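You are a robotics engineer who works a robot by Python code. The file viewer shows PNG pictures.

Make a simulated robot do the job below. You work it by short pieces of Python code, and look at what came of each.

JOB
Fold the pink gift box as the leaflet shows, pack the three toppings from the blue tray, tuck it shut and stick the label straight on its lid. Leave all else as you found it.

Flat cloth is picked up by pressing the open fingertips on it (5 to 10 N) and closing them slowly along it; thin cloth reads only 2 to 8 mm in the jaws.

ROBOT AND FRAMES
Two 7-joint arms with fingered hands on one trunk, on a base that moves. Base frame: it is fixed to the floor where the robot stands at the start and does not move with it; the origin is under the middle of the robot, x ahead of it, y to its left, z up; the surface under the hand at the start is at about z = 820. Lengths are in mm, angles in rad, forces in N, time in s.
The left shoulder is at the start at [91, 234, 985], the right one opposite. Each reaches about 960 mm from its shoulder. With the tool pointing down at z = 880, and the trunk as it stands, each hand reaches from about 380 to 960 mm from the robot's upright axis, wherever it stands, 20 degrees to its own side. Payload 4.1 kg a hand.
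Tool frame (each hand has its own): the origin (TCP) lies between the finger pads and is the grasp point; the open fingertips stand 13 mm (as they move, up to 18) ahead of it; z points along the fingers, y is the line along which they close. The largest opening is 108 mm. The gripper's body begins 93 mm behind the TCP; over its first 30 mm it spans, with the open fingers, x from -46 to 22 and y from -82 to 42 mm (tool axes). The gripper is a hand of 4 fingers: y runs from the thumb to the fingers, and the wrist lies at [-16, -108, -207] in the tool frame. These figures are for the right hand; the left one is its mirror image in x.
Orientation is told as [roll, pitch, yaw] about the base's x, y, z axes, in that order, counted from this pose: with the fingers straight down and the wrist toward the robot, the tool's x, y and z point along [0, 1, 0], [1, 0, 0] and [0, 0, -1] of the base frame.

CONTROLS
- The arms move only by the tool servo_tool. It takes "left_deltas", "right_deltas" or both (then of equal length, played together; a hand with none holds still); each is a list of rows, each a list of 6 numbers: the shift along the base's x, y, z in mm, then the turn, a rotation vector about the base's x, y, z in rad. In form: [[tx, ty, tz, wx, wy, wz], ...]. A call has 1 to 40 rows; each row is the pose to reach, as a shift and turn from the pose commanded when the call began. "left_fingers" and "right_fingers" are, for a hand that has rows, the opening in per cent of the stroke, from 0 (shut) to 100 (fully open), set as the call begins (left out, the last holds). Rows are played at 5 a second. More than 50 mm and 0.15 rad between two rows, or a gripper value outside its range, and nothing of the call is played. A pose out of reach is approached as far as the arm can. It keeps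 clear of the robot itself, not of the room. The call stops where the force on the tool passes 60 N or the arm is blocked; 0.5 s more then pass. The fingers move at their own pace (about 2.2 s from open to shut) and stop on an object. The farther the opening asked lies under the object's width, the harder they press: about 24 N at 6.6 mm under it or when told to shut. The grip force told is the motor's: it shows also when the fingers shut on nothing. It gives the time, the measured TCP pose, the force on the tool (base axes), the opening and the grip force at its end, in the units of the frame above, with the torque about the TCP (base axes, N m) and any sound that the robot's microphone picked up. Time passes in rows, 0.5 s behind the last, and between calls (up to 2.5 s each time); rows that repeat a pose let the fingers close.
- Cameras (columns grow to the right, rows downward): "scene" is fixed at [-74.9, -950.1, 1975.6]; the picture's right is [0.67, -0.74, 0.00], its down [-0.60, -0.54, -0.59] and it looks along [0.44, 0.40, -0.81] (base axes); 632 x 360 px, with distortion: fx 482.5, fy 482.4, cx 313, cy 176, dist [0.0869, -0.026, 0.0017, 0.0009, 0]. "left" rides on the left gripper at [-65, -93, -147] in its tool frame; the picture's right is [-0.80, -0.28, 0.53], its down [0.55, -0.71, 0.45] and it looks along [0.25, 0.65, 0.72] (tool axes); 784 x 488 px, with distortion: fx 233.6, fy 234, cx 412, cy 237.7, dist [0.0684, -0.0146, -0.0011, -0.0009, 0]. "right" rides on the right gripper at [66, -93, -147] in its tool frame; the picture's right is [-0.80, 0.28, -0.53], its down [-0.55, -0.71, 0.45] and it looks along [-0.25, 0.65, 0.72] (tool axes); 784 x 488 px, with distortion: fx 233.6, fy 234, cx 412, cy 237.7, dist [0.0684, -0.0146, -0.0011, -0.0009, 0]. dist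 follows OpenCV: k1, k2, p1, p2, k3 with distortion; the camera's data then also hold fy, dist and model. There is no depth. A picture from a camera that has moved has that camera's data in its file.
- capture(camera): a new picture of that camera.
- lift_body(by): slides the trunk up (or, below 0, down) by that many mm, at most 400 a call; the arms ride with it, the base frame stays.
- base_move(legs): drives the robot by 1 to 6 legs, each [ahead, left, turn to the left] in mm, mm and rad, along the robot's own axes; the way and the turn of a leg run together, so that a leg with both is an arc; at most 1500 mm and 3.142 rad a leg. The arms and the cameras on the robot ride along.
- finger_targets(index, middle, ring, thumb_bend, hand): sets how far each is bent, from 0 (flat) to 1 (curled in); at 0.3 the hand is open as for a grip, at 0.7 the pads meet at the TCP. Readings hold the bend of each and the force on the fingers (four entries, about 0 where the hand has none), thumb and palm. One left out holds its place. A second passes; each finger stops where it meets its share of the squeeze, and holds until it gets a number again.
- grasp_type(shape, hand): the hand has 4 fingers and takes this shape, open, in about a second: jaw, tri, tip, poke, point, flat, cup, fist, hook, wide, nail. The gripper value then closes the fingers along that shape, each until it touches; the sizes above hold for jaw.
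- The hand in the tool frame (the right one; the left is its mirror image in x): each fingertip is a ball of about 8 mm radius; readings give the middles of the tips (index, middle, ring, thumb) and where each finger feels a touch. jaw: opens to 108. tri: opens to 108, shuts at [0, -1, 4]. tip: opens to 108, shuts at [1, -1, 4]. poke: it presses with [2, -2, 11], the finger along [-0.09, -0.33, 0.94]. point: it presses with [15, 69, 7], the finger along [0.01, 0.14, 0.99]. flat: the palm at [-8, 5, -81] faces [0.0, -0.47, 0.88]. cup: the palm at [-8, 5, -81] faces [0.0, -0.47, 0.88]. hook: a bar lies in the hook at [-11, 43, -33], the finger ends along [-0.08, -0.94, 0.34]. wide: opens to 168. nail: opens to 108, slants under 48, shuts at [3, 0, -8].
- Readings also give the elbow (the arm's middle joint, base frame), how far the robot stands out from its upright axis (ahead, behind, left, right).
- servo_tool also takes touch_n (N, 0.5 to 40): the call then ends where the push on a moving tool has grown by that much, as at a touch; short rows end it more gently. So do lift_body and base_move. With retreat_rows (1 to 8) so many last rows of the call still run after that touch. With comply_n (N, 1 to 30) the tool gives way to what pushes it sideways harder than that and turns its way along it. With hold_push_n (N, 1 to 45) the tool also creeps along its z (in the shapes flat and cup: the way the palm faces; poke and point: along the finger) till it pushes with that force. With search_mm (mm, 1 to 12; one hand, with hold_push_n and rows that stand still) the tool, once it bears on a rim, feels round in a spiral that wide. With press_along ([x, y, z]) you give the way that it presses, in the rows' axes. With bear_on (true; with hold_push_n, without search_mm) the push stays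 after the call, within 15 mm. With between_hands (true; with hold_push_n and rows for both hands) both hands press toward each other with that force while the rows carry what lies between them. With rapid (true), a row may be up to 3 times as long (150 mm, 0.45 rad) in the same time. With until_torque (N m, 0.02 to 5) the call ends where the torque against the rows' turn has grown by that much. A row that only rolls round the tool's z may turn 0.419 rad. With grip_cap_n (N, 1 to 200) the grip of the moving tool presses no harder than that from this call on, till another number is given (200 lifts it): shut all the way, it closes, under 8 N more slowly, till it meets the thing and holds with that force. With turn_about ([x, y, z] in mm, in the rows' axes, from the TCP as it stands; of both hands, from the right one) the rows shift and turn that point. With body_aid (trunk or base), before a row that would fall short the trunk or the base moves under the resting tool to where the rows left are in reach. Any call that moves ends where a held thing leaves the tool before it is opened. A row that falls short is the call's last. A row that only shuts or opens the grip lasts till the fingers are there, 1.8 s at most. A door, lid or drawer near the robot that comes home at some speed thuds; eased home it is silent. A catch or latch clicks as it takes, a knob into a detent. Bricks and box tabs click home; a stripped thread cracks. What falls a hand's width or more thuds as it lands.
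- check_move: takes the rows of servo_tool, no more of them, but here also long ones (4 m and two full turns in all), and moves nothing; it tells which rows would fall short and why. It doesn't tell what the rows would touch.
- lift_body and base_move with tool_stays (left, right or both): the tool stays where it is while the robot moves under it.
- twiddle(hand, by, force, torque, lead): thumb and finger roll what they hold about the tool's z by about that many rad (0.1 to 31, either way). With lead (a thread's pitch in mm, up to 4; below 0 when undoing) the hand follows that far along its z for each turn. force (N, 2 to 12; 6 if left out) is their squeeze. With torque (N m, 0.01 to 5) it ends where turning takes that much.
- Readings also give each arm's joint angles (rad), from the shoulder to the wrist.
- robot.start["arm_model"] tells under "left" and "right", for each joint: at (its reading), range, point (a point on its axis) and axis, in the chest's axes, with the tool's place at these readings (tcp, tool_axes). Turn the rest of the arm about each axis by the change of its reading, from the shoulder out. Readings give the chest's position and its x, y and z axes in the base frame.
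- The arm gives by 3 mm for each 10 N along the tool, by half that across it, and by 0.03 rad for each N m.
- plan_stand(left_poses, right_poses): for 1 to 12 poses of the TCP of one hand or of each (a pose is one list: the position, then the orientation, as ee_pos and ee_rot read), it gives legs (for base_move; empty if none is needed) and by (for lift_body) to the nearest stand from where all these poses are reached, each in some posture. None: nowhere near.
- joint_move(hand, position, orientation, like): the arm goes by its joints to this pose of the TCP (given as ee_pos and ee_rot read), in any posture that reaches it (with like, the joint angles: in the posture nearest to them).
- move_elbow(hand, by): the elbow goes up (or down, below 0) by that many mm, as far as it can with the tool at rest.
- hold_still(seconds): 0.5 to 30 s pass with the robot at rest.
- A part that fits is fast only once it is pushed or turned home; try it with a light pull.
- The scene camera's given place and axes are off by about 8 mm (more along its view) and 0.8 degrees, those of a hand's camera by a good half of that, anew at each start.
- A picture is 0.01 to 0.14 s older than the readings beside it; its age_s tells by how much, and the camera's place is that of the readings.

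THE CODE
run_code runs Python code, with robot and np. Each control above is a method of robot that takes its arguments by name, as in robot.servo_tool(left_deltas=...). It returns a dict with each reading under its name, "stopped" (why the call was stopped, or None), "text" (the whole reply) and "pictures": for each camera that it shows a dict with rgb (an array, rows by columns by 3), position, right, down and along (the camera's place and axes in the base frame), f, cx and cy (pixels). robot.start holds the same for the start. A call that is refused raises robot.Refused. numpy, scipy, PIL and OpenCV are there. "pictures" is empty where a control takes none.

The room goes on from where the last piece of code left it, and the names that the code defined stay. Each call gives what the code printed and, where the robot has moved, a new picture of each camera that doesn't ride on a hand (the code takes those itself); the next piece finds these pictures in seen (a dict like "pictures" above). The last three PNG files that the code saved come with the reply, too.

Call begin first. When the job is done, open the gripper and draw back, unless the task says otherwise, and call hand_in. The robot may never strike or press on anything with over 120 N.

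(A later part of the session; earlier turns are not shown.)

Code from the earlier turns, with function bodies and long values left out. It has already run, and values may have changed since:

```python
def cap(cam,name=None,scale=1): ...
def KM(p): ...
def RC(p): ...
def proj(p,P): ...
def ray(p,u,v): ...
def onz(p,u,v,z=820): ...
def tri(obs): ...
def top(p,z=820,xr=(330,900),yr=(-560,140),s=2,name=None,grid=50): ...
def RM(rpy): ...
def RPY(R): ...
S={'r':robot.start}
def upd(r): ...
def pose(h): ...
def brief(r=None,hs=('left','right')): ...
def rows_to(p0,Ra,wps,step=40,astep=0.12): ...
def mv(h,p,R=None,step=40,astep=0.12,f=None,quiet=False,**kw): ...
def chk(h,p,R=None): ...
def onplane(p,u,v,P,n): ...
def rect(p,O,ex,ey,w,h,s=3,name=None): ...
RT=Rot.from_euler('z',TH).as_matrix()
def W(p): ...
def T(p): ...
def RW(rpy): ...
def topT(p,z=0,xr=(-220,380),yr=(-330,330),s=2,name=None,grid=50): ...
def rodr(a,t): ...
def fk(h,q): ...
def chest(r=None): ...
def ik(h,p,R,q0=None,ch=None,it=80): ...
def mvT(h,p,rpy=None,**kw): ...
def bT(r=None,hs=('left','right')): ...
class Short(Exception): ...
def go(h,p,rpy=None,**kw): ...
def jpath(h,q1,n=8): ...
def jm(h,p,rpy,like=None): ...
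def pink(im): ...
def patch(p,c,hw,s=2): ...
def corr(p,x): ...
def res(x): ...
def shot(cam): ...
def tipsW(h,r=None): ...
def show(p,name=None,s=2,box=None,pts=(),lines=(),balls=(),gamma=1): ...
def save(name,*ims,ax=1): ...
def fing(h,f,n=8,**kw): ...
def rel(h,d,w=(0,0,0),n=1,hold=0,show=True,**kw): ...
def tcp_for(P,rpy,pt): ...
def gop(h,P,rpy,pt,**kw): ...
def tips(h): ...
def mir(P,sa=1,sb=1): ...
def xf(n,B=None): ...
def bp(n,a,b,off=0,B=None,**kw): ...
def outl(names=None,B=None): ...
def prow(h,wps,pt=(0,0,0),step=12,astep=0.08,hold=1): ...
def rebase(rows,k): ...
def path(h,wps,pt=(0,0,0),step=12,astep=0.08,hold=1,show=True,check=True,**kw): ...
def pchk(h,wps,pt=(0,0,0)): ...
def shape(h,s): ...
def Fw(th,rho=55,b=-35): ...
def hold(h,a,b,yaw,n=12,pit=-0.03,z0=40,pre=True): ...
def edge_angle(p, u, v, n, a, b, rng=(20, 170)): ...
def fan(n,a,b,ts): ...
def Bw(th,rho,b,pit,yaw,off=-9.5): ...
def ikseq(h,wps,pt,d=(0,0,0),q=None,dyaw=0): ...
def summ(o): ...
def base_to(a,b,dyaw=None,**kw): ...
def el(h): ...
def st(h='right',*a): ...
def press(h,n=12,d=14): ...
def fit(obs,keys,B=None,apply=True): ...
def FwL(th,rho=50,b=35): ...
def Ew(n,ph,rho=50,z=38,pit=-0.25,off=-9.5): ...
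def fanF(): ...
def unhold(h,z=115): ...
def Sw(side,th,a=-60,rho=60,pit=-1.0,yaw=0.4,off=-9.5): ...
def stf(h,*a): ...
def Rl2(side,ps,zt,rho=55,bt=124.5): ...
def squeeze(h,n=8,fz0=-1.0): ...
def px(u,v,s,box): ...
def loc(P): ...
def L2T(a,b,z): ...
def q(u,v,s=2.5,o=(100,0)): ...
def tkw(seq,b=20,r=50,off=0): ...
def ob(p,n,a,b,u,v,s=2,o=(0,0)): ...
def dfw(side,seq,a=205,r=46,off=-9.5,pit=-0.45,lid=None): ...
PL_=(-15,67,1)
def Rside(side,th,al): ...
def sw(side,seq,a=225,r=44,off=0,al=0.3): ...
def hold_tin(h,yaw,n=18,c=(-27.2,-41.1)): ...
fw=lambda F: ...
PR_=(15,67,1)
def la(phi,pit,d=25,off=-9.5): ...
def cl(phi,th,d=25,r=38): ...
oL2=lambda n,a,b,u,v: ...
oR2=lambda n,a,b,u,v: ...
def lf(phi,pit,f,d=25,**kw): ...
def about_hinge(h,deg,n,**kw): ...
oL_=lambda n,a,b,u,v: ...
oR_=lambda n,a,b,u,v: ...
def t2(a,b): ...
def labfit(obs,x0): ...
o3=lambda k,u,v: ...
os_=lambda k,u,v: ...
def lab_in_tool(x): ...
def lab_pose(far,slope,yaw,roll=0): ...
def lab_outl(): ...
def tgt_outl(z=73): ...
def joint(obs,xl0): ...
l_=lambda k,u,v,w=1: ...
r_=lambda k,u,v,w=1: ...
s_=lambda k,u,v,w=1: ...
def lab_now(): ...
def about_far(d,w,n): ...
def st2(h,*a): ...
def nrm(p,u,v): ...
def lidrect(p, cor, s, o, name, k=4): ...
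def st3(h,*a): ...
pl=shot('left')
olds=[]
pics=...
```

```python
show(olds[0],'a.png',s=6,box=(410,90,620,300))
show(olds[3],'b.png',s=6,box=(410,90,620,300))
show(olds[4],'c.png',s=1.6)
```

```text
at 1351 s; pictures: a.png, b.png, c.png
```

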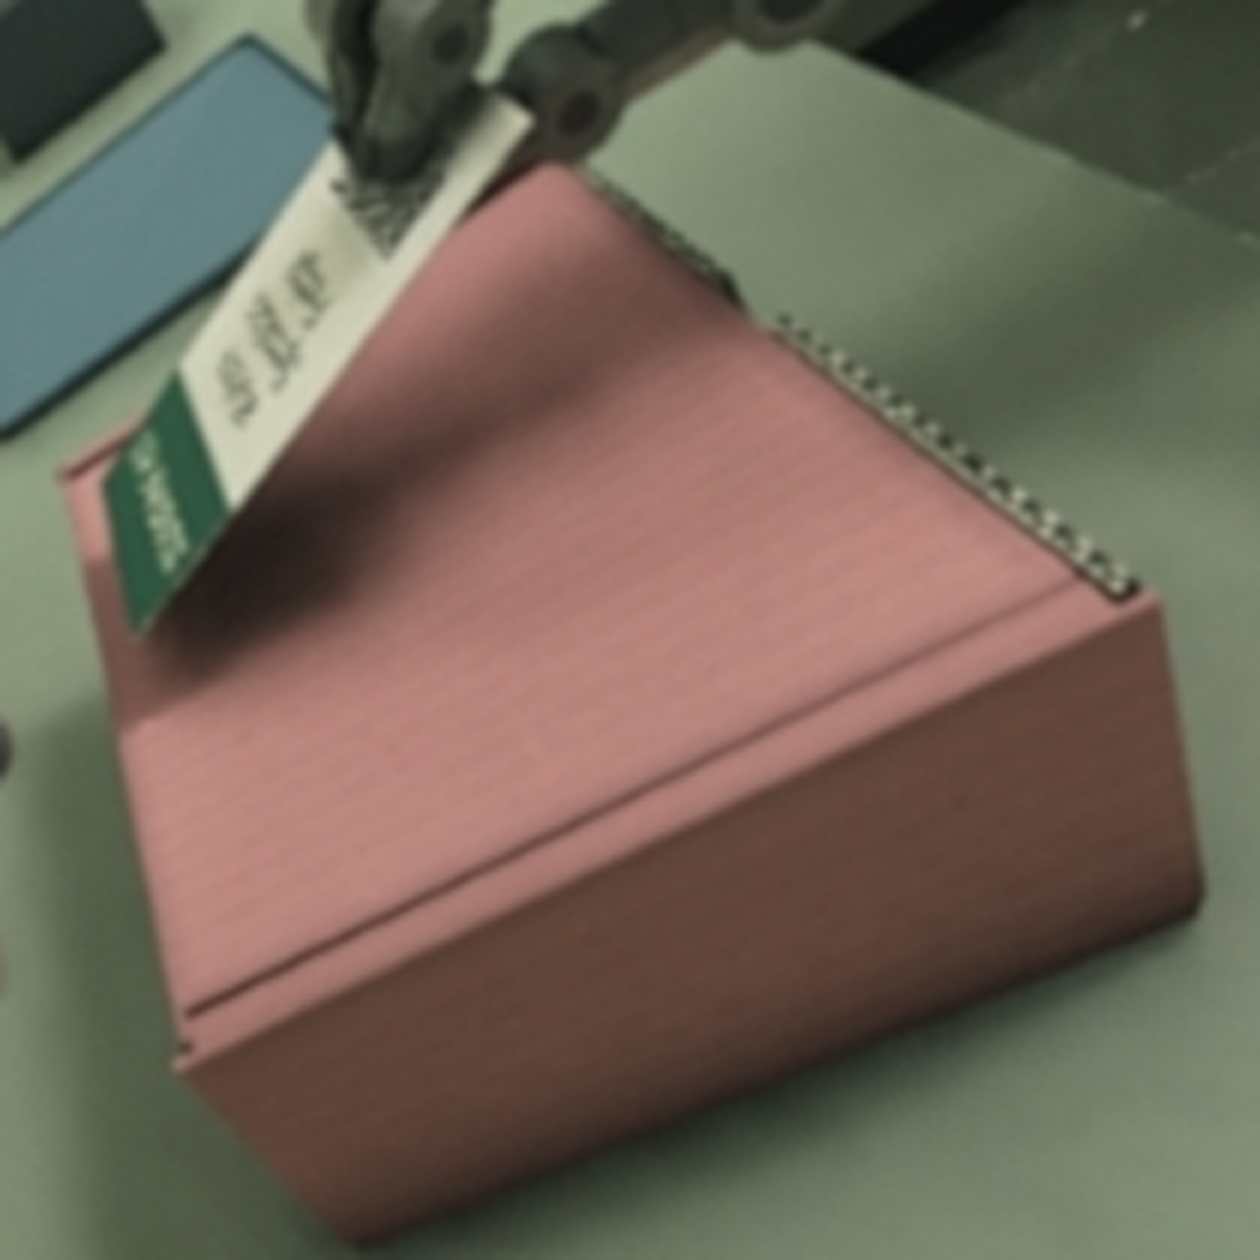

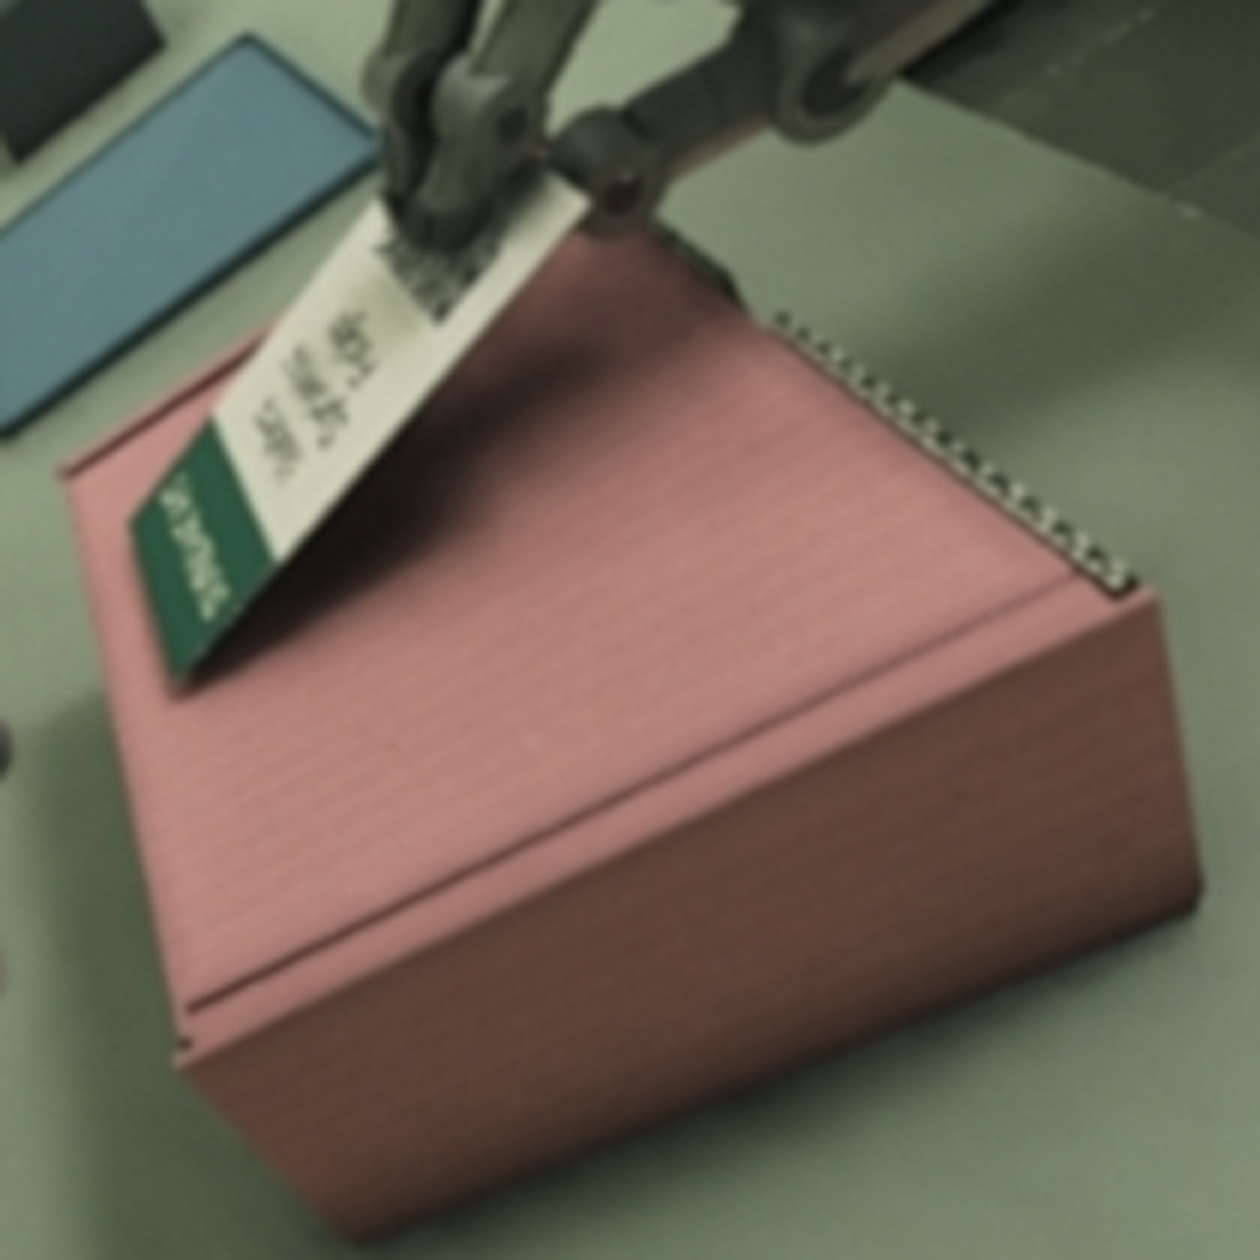

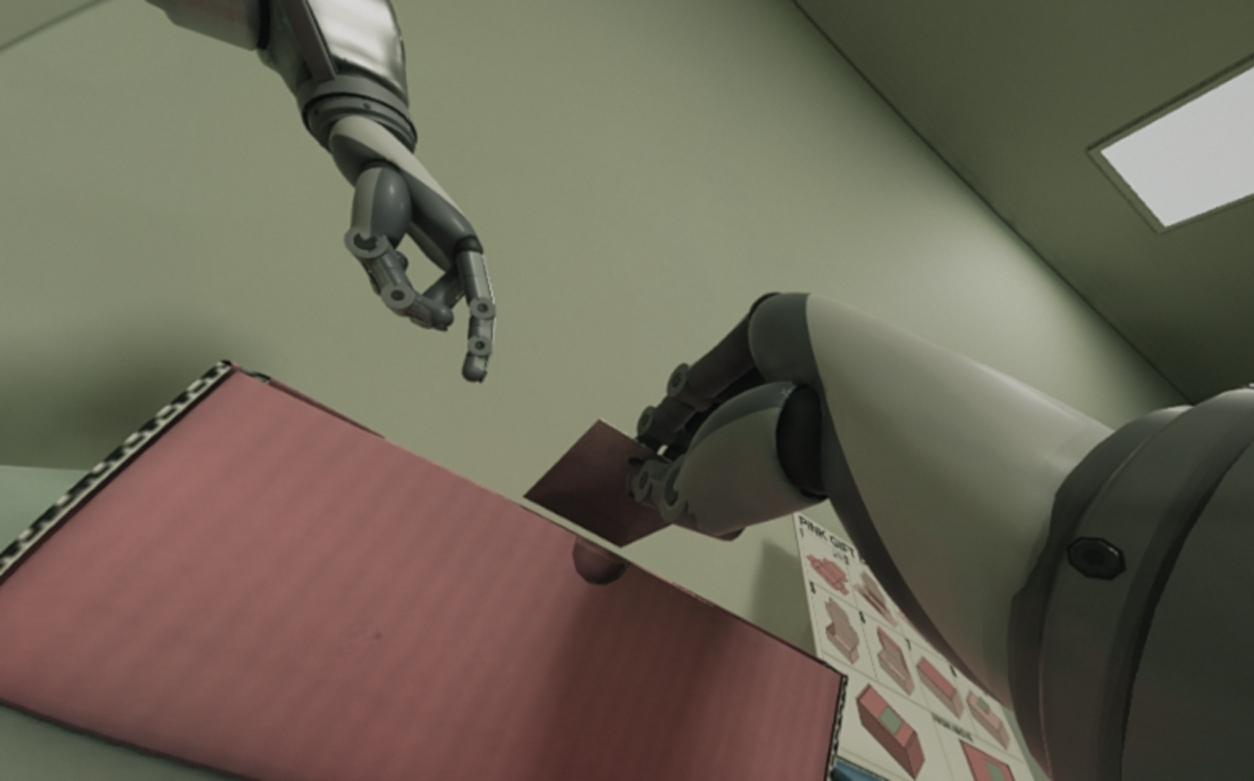

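```python
path('right',[((-110,30,125),None),((-118,42,110),[0,-0.6,0.4])],pt=PR_,step=10)
path('left',[((76,42,135),None),((74,42,60),None)],pt=PL_,step=12)
for i in range(14):
    r=rel('left',(-1,0,0),n=1,hold=2,show=False); 
    if r['left_finger forces'][0]>0.3: break
st3('left'); print(r['left_finger forces'], r.get('left_touch'))
pl=shot('left'); pr=shot('right')
show(pl,'l.png',s=1.5); show(pr,'r.png',s=1.5)
```

```text
t 1354.1 right [-163.5    7.1   74.7] [0.004, -0.596, 0.403] F [ 0.3 -0.2  0.1] w 103.8 gf 0.1 ff [0.0, 0.0, 0.0, 0.0, 0.1, 0.1] 
t 1357.9 left [ 84.1 107.6  47.9] [0.004, -0.199, -1.452] F [-0.3  0.1 -0.2] w 0.2 gf 0.1 ff [0.0, 0.0, 0.0, 0.0, 0.0, 0.0] 
tip [61.7, 40.4, 61.0] f 0.5 [ 1.6 -0.4 -0.7]  
[0.5, 0.0, 0.1, 0.0, 0.0, 0.0] [[-20.9, 65.0, -8.1], None, None, None]
at 1367 s; pictures: scene, l.png, r.png
```

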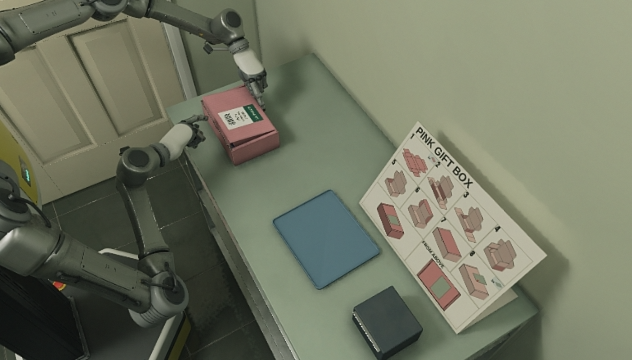

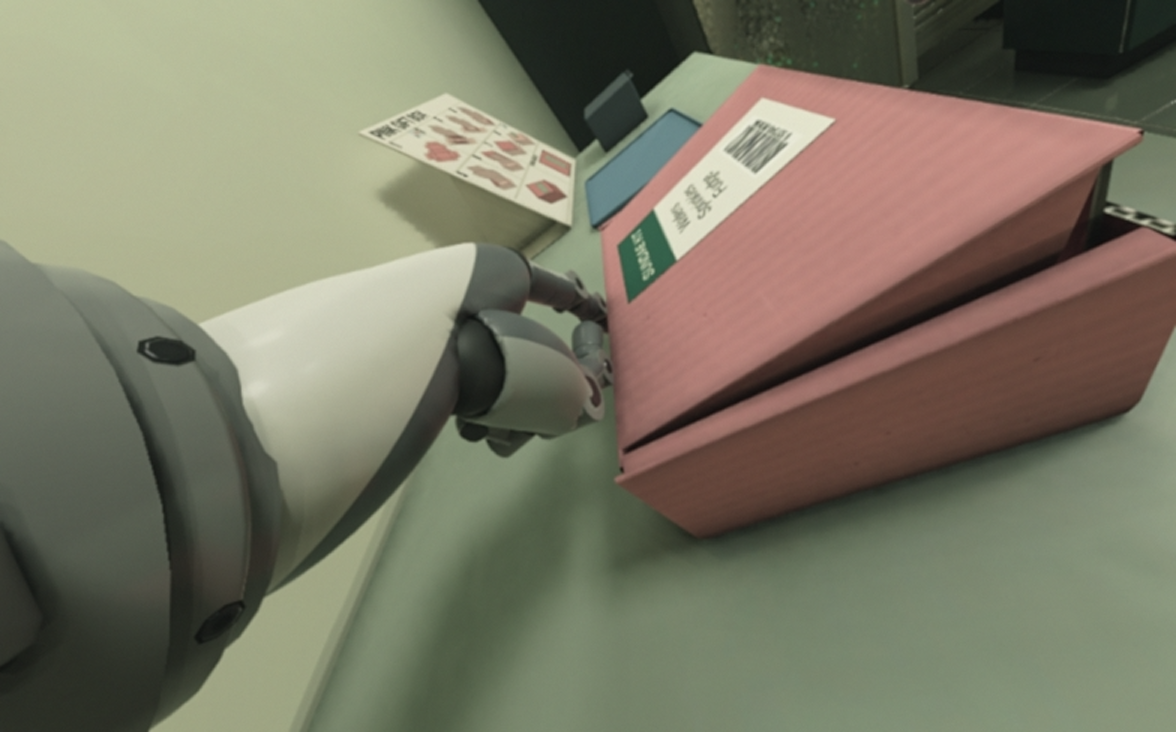

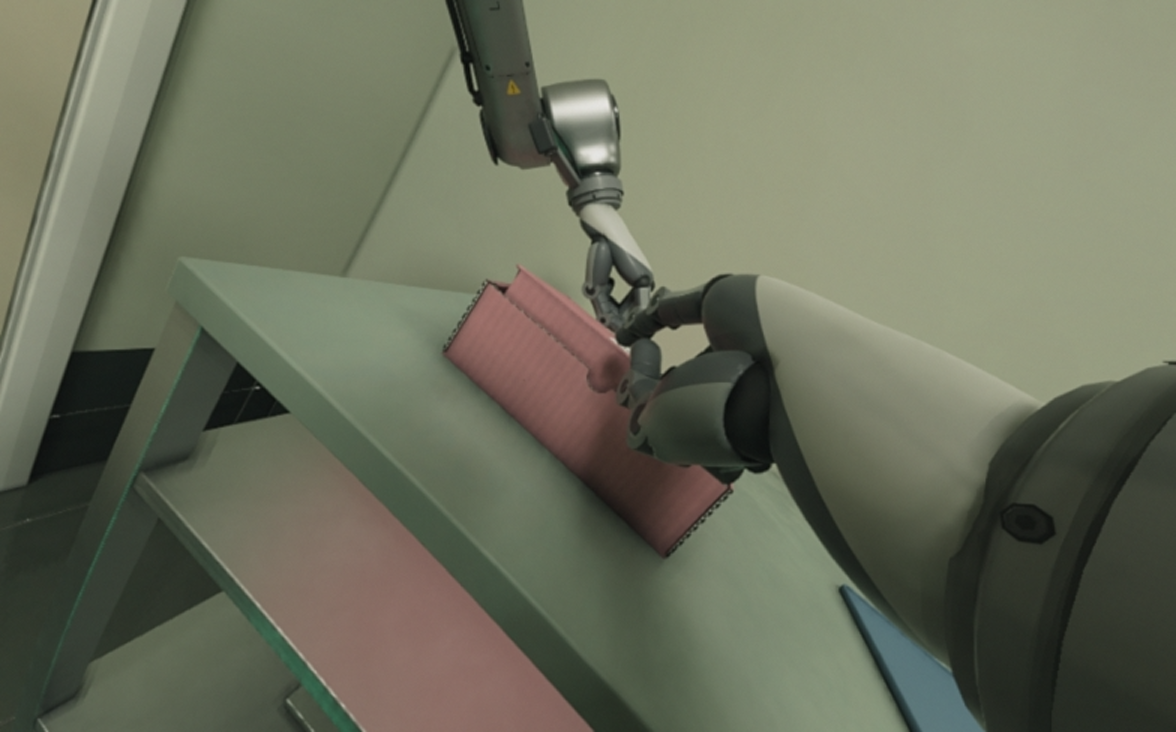

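```python
path('right',[((-112,42,84),None),((-104,42,84),None)],pt=PR_,step=8)
for i in range(14):
    r=rel('right',(1,0,0),n=1,hold=2,show=False); st3('right',r['left_finger forces'][0])
    if r['right_finger forces'][0]>2.0: break
print(r.get('right_touch'))
pl=shot('left'); pr=shot('right')
show(pl,'l.png',s=3,box=(400,20,784,370)); show(pr,'r.png',s=4,box=(280,150,520,390))
```

```text
t 1368.6 right [-149.8    6.3   45.4] [0.004, -0.596, 0.403] F [-0.1 -0.3 -0.4] w 103.8 gf 0.2 ff [0.1, 0.0, 0.1, 0.0, 0.0, 0.0] 
0.5 tip [-103.9, 42.6, 82.4] f 0.0 [-0.6 -0.5 -1.1]  
0.5 tip [-102.5, 42.4, 83.2] f 0.0 [-0.  -0.3  0.3]  
0.4 tip [-101.8, 41.2, 82.1] f 1.0 [-1.3  0.1  0.9]  
1.3 tip [-99.4, 42.0, 85.2] f 2.7 [-3.   0.5  0.8]  
[[11.9, 74.8, 6.3], None, None, None]
at 1373 s; pictures: scene, l.png, r.png
```

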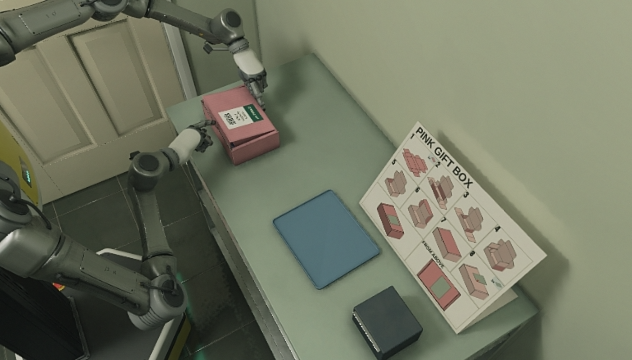

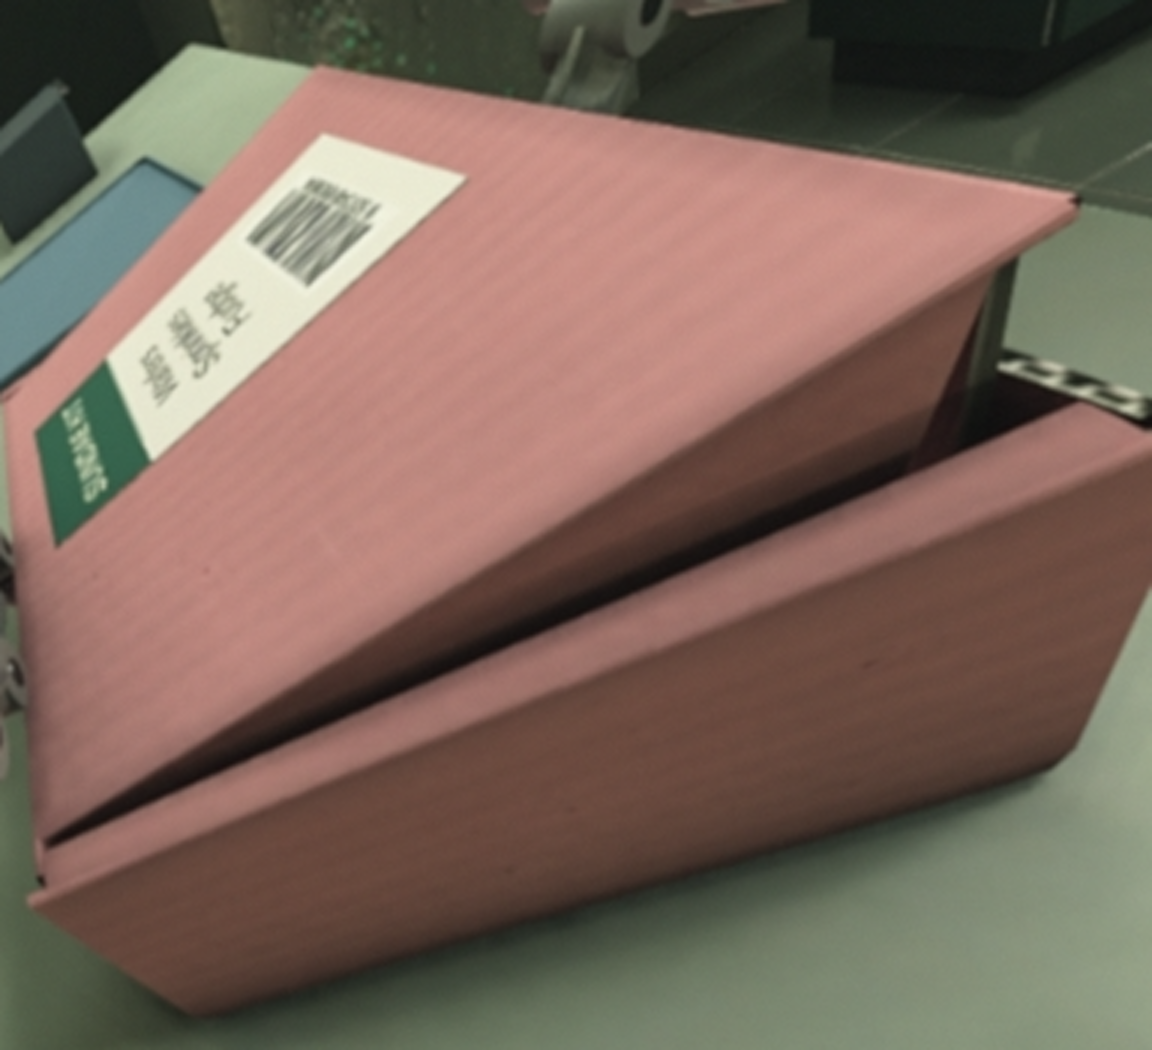

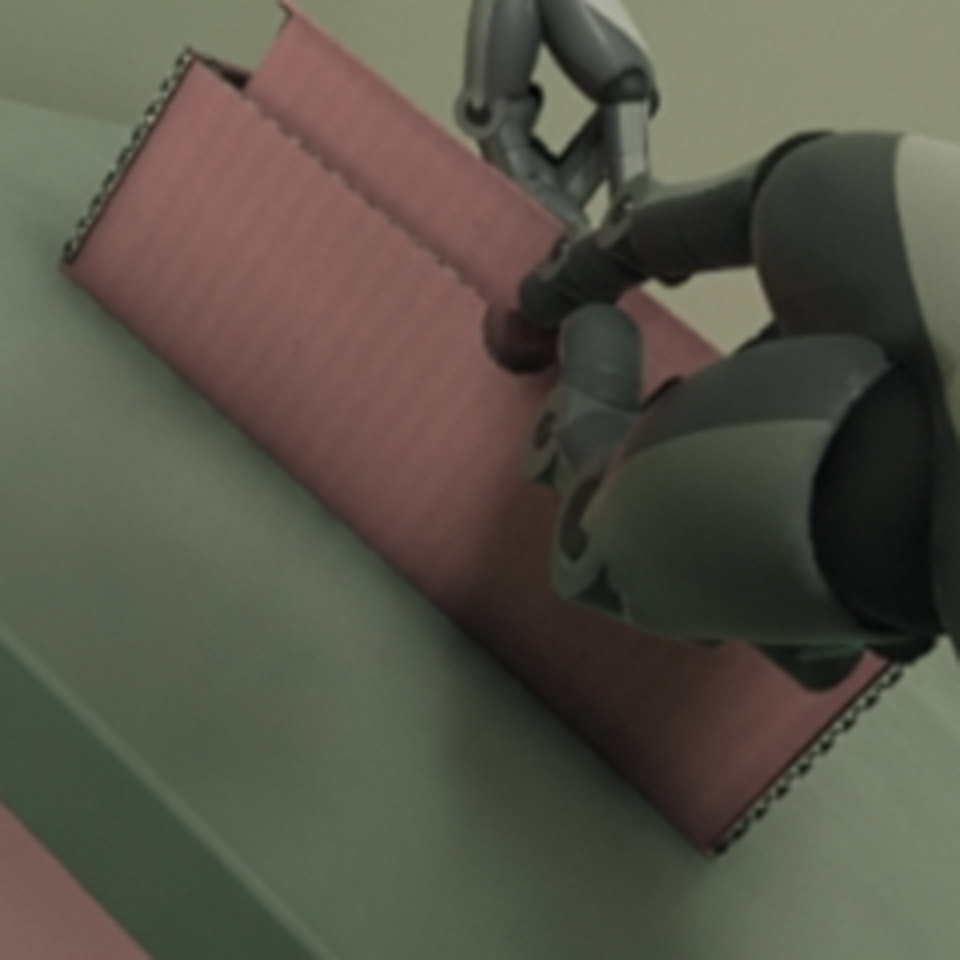

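```python
al_=np.arctan2(84-72,153.5)
for i in range(6):
    d=np.radians(1.9); m=al_+d/2
    tang=np.array([np.sin(m),0,np.cos(m)])*154*d; rad=np.array([np.cos(m),0,-np.sin(m)])
    fe=np.clip((2.6-S['r']['right_finger forces'][0])*0.4,-0.7,0.7)
    r=rel('right',tang+rad*fe,n=2,hold=2,show=False); al_+=d; st3('right',r['left_finger forces'][0])
pl=shot('left'); pr=shot('right')
show(pl,'l.png',s=3,box=(400,0,784,370)); show(pr,'r.png',s=4,box=(280,150,520,420))
```

```text
1.7 tip [-98.8, 42.1, 91.0] f 1.4 [-1.7  0.7  1. ]  
1.5 tip [-99.6, 40.1, 93.0] f 1.8 [-2.  -1.1 -0.3]  
1.7 tip [-97.8, 42.2, 101.2] f 2.1 [-2.9 -0.6 -0.7]  
1.9 tip [-98.2, 42.7, 104.4] f 1.7 [-1.5  1.1  0.6]  
1.7 tip [-95.5, 41.5, 109.2] f 2.6 [-2.  -0.1  1.7]  
2.3 tip [-92.7, 41.2, 115.6] f 2.2 [-2.   0.3  0.6]
at 1380 s; pictures: scene, l.png, r.png
```

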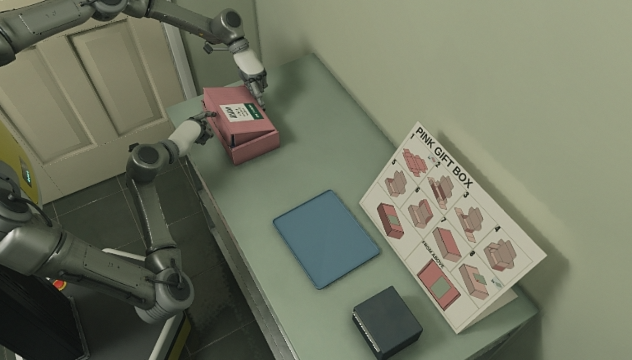

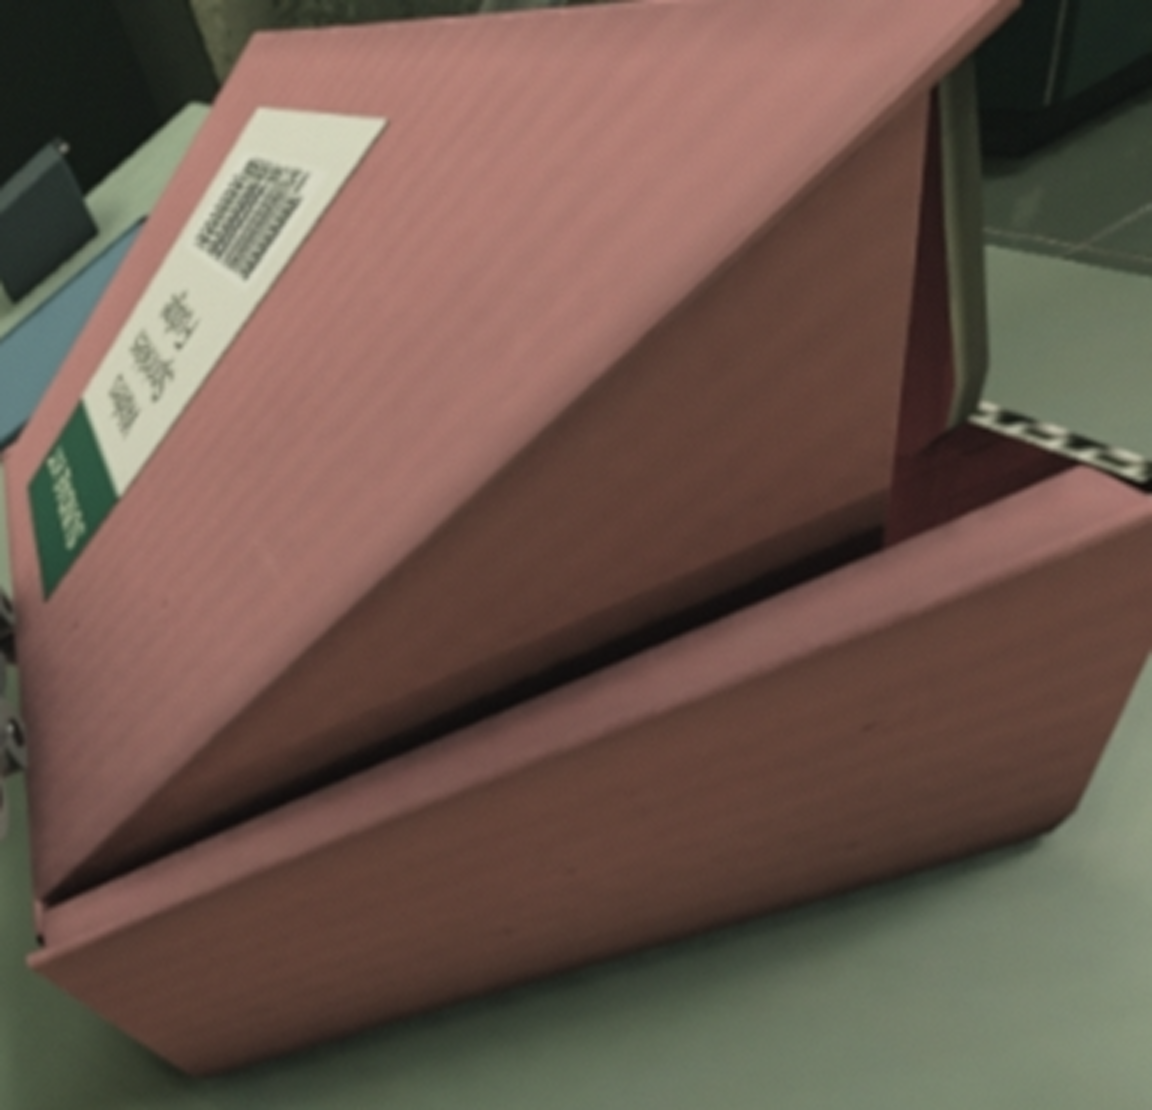

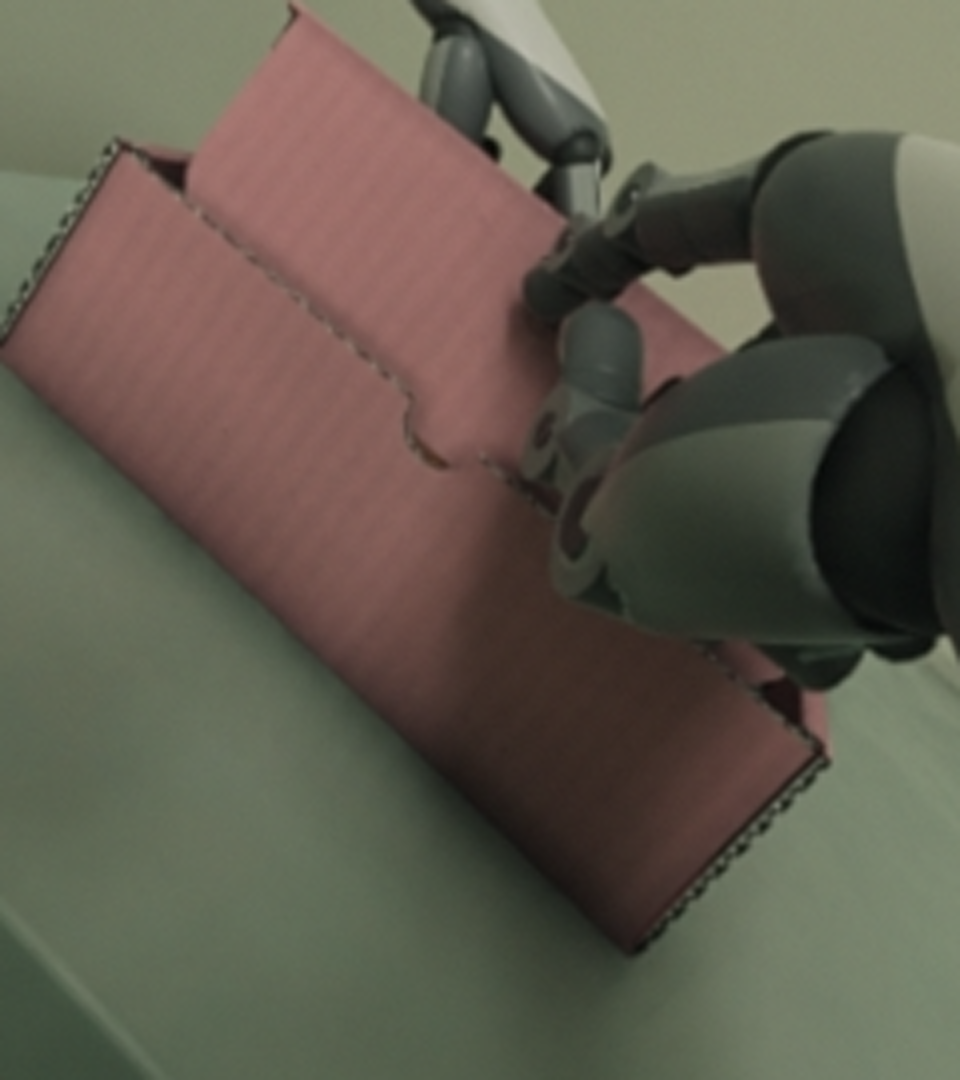

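```python
r=rel('right',(-5,0,-3),n=4,hold=1,show=False); r=rel('right',(-12,0,3),n=3,hold=1,show=False); st3('right')
r=rel('left',(10,0,0),n=3,hold=1,show=False)
path('left',[((72,42,135),None),((55,135,135),None)],pt=PL_)
path('right',[((-112,42,150),None),((-78,42,145),[0,-0.2,0.75])],pt=PR_)
pl=shot('left'); pr=shot('right')
show(pl,'l.png',s=6,box=(410,70,620,300))
```

```text
tip [-110.2, 40.2, 113.6] f 0.0 [-0.4 -0.1 -0.5]  
t 1386.6 left [ 61.5 203.8 123.5] [0.005, -0.199, -1.453] F [ 0.6 -1.1  0. ] w 0.0 gf 0.1 ff [0.0, 0.0, 0.0, 0.0, 0.0, 0.1] 
t 1390.0 right [-115.5  -12.6  131.7] [-0.001, -0.204, 0.748] F [-0.5  0.  -0.4] w 0.2 gf 0.1 ff [0.1, 0.1, 0.1, 0.0, 0.0, 0.0]
at 1390 s; pictures: scene, l.png
```

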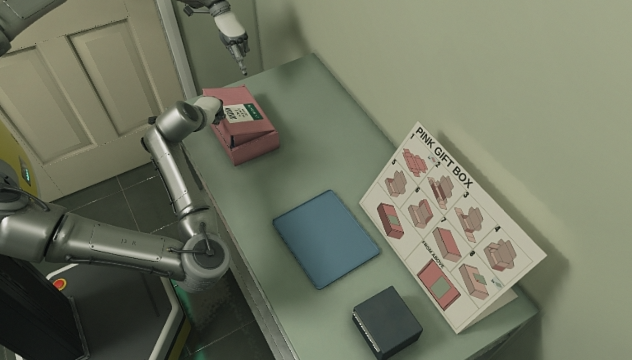

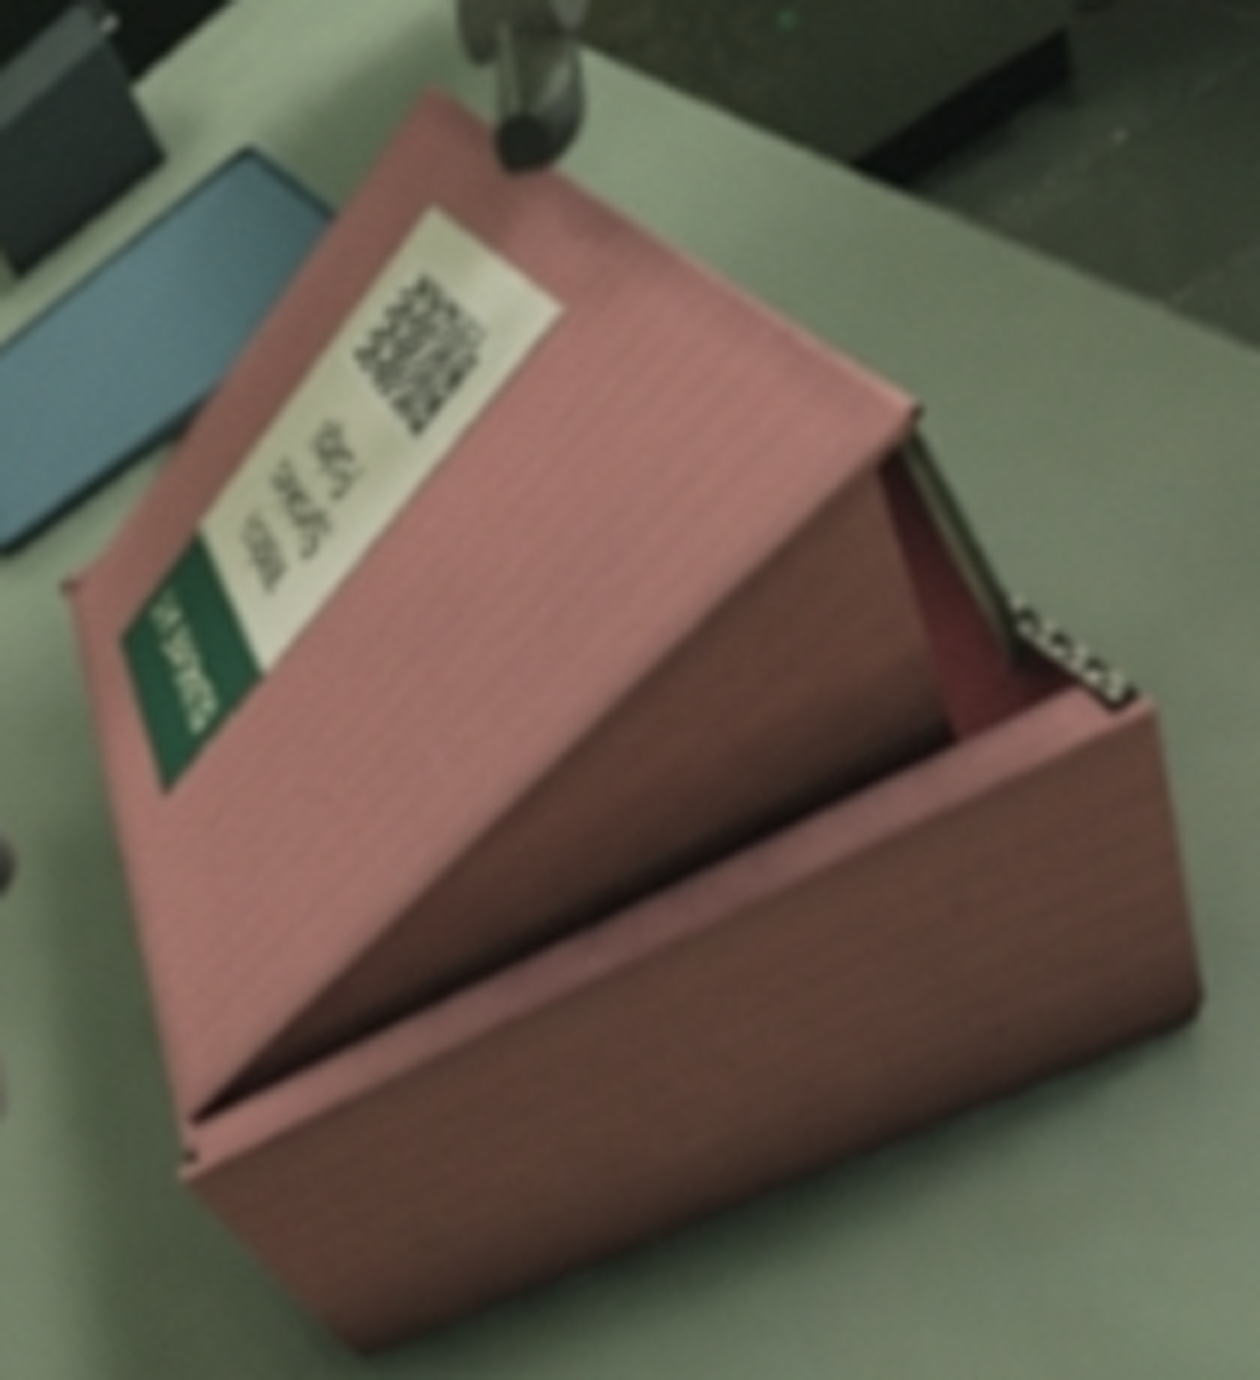

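```python
def arcp(th,r_=134,b=42,off=7.5,H=(53.5,72)):
    th=np.radians(th);return (H[0]-r_*np.cos(th)+off*np.sin(th),b,H[1]+r_*np.sin(th)+off*np.cos(th))
def go(h,P,pt,**kw):
    try: path(h,[(P,None)],pt=pt,show=False,check=False,**kw)
    except Short as e: print('Short',e)
go('right',arcp(22),PR_)
for th in [19,17,15,13,11,9,7,5,4,3,2,1.5,1,0.5,0,-0.5]:
    go('right',arcp(th),PR_,step=3,hold=2); st3('right',th)
    if S['r']['right_finger forces'][0]>5: break
pl=shot('left')
show(pl,'l.png',s=6,box=(410,90,620,300))
```

```text
19 tip [-70.5, 42.4, 122.8] f 0.2 [-0.3 -0.2  1. ]  
17 tip [-70.9, 41.2, 119.7] f 0.2 [ 0.5 -0.2  0.2]  
15 tip [-73.3, 40.9, 114.2] f 0.3 [-0.2  0.2 -1. ]  
13 tip [-75.4, 42.0, 110.7] f 0.3 [-0.8  1.3  0.5]  
11 tip [-78.4, 42.8, 104.9] f 0.5 [ 0.2 -0.9  0.2]  
9 tip [-76.8, 43.1, 103.8] f 0.4 [-0.6  0.3 -0.2]  
7 tip [-79.1, 41.5, 96.8] f 0.4 [0.  0.3 0.5]  
5 tip [-78.2, 44.3, 91.6] f 0.5 [-0.3  1.4  0.5]  
4 tip [-79.8, 39.9, 90.6] f 0.7 [-0.5 -0.1  0.7]  
3 tip [-81.1, 42.9, 88.6] f 0.6 [-0.3  0.7  0.5]  
2 tip [-78.7, 42.2, 84.0] f 0.6 [-0.8 -0.1  0.3]  
1.5 tip [-79.9, 42.1, 83.2] f 0.6 [0.2 0.1 0.5]  
1 tip [-82.0, 41.1, 83.1] f 0.5 [-0.1  0.8  0. ]  
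0.5 tip [-79.6, 42.5, 81.7] f 0.6 [-0.7  0.1  0. ]  
0 tip [-79.9, 42.2, 81.1] f 0.5 [-1.1  0.1  0.5]  
-0.5 tip [-78.4, 42.5, 79.7] f 0.8 [-0.3  0.2  0.3]
at 1407 s; pictures: scene, l.png
```

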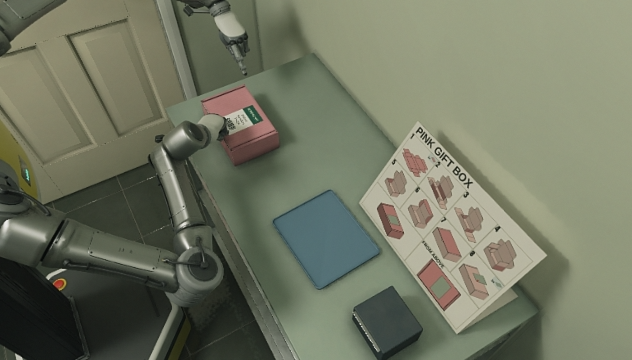

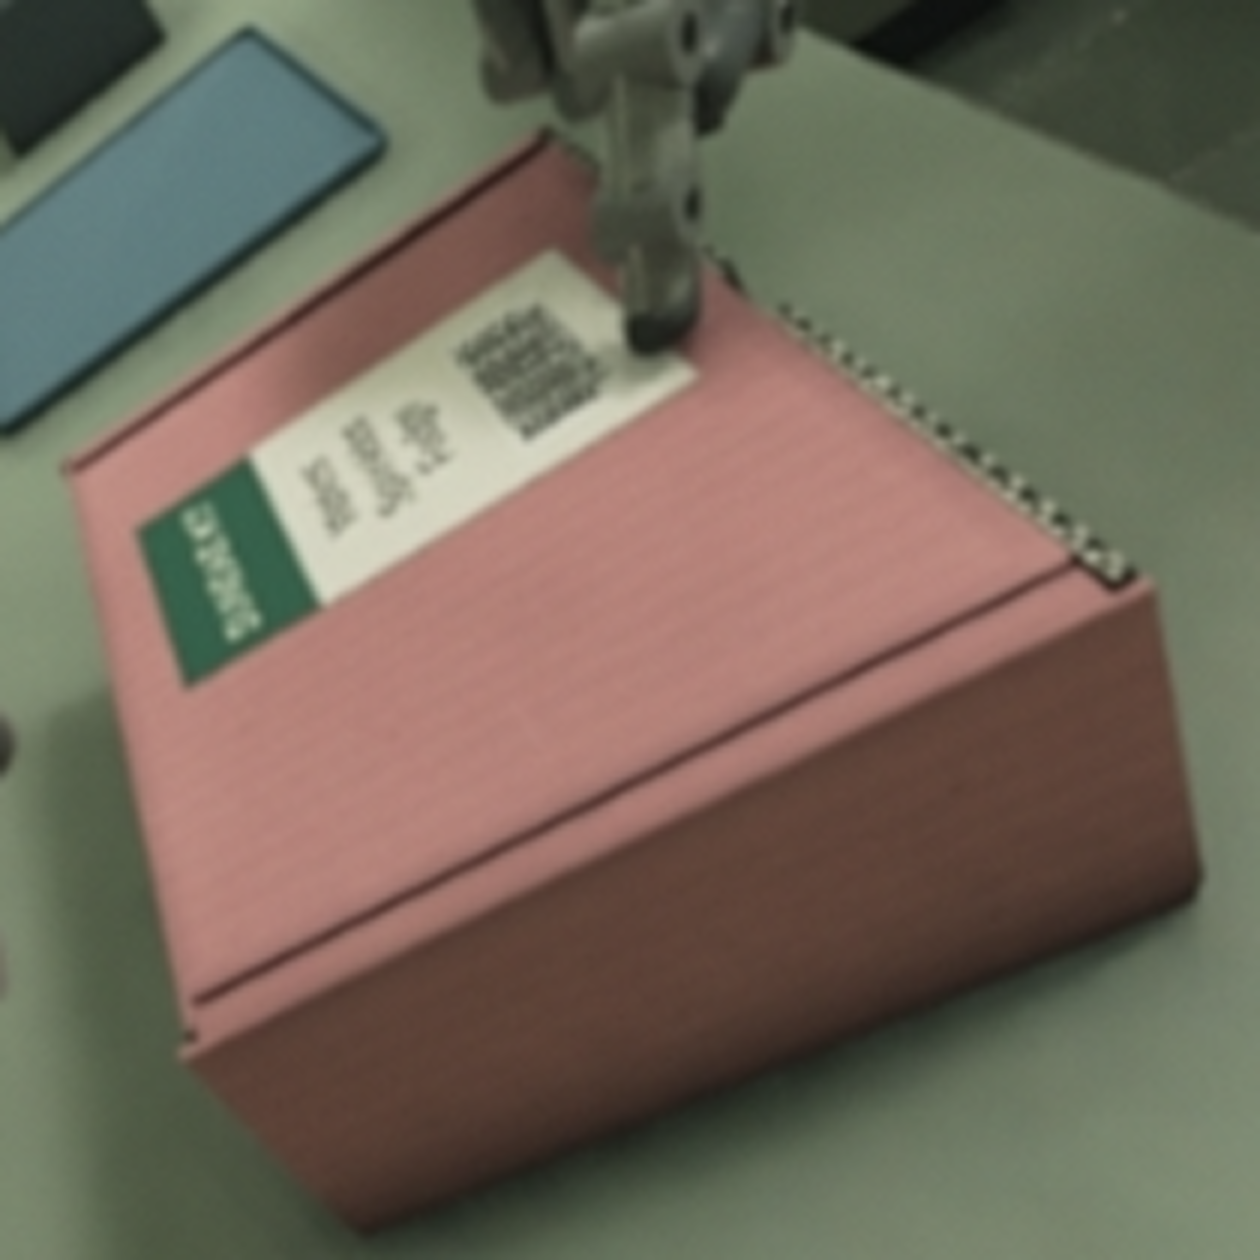

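```python
for th in [-1,-1.5,-2,-2.5,-3,-2,-1,0,1,2,4,6]:
    go('right',arcp(th),PR_,step=3,hold=2); st3('right',th)
    if S['r']['right_finger forces'][0]>5: break
go('right',arcp(16),PR_,step=4,hold=2); st3('right')
pl=shot('left')
show(pl,'l.png',s=6,box=(410,90,620,300))
```

```text
-1 tip [-81.1, 40.9, 78.4] f 0.8 [-0.3  0.1  0.9]  
-1.5 tip [-82.1, 41.7, 77.3] f 0.7 [ 0.3 -0.3  1.2]  
-2 tip [-80.4, 41.4, 75.8] f 1.6 [-1.  -0.   1.2]  
-2.5 tip [-78.4, 44.4, 75.5] f 1.5 [-0.4 -0.2  1.7]  
-3 tip [-80.4, 41.7, 74.4] f 2.6 [0.  0.  2.5]  
-2 tip [-81.6, 42.2, 74.1] f 1.5 [-0.2 -0.7  1.9]  
-1 tip [-80.9, 40.2, 77.8] f 0.7 [-0.8 -0.1  0. ]  
0 tip [-80.3, 42.3, 81.4] f 0.5 [-0.3  0.1  0.5]  
1 tip [-79.6, 45.2, 83.0] f 0.7 [ 0.1  0.3 -0.1]  
2 tip [-80.8, 40.0, 86.8] f 0.6 [ 0.4 -0.9  0.4]  
4 tip [-77.0, 41.9, 89.9] f 0.4 [-0.5  0.5  0.3]  
6 tip [-79.0, 43.1, 94.3] f 0.5 [-0.4 -0.1  1.8]  
tip [-71.9, 41.3, 115.8] f 0.0 [1.  0.  0.9]
at 1419 s; pictures: scene, l.png
```

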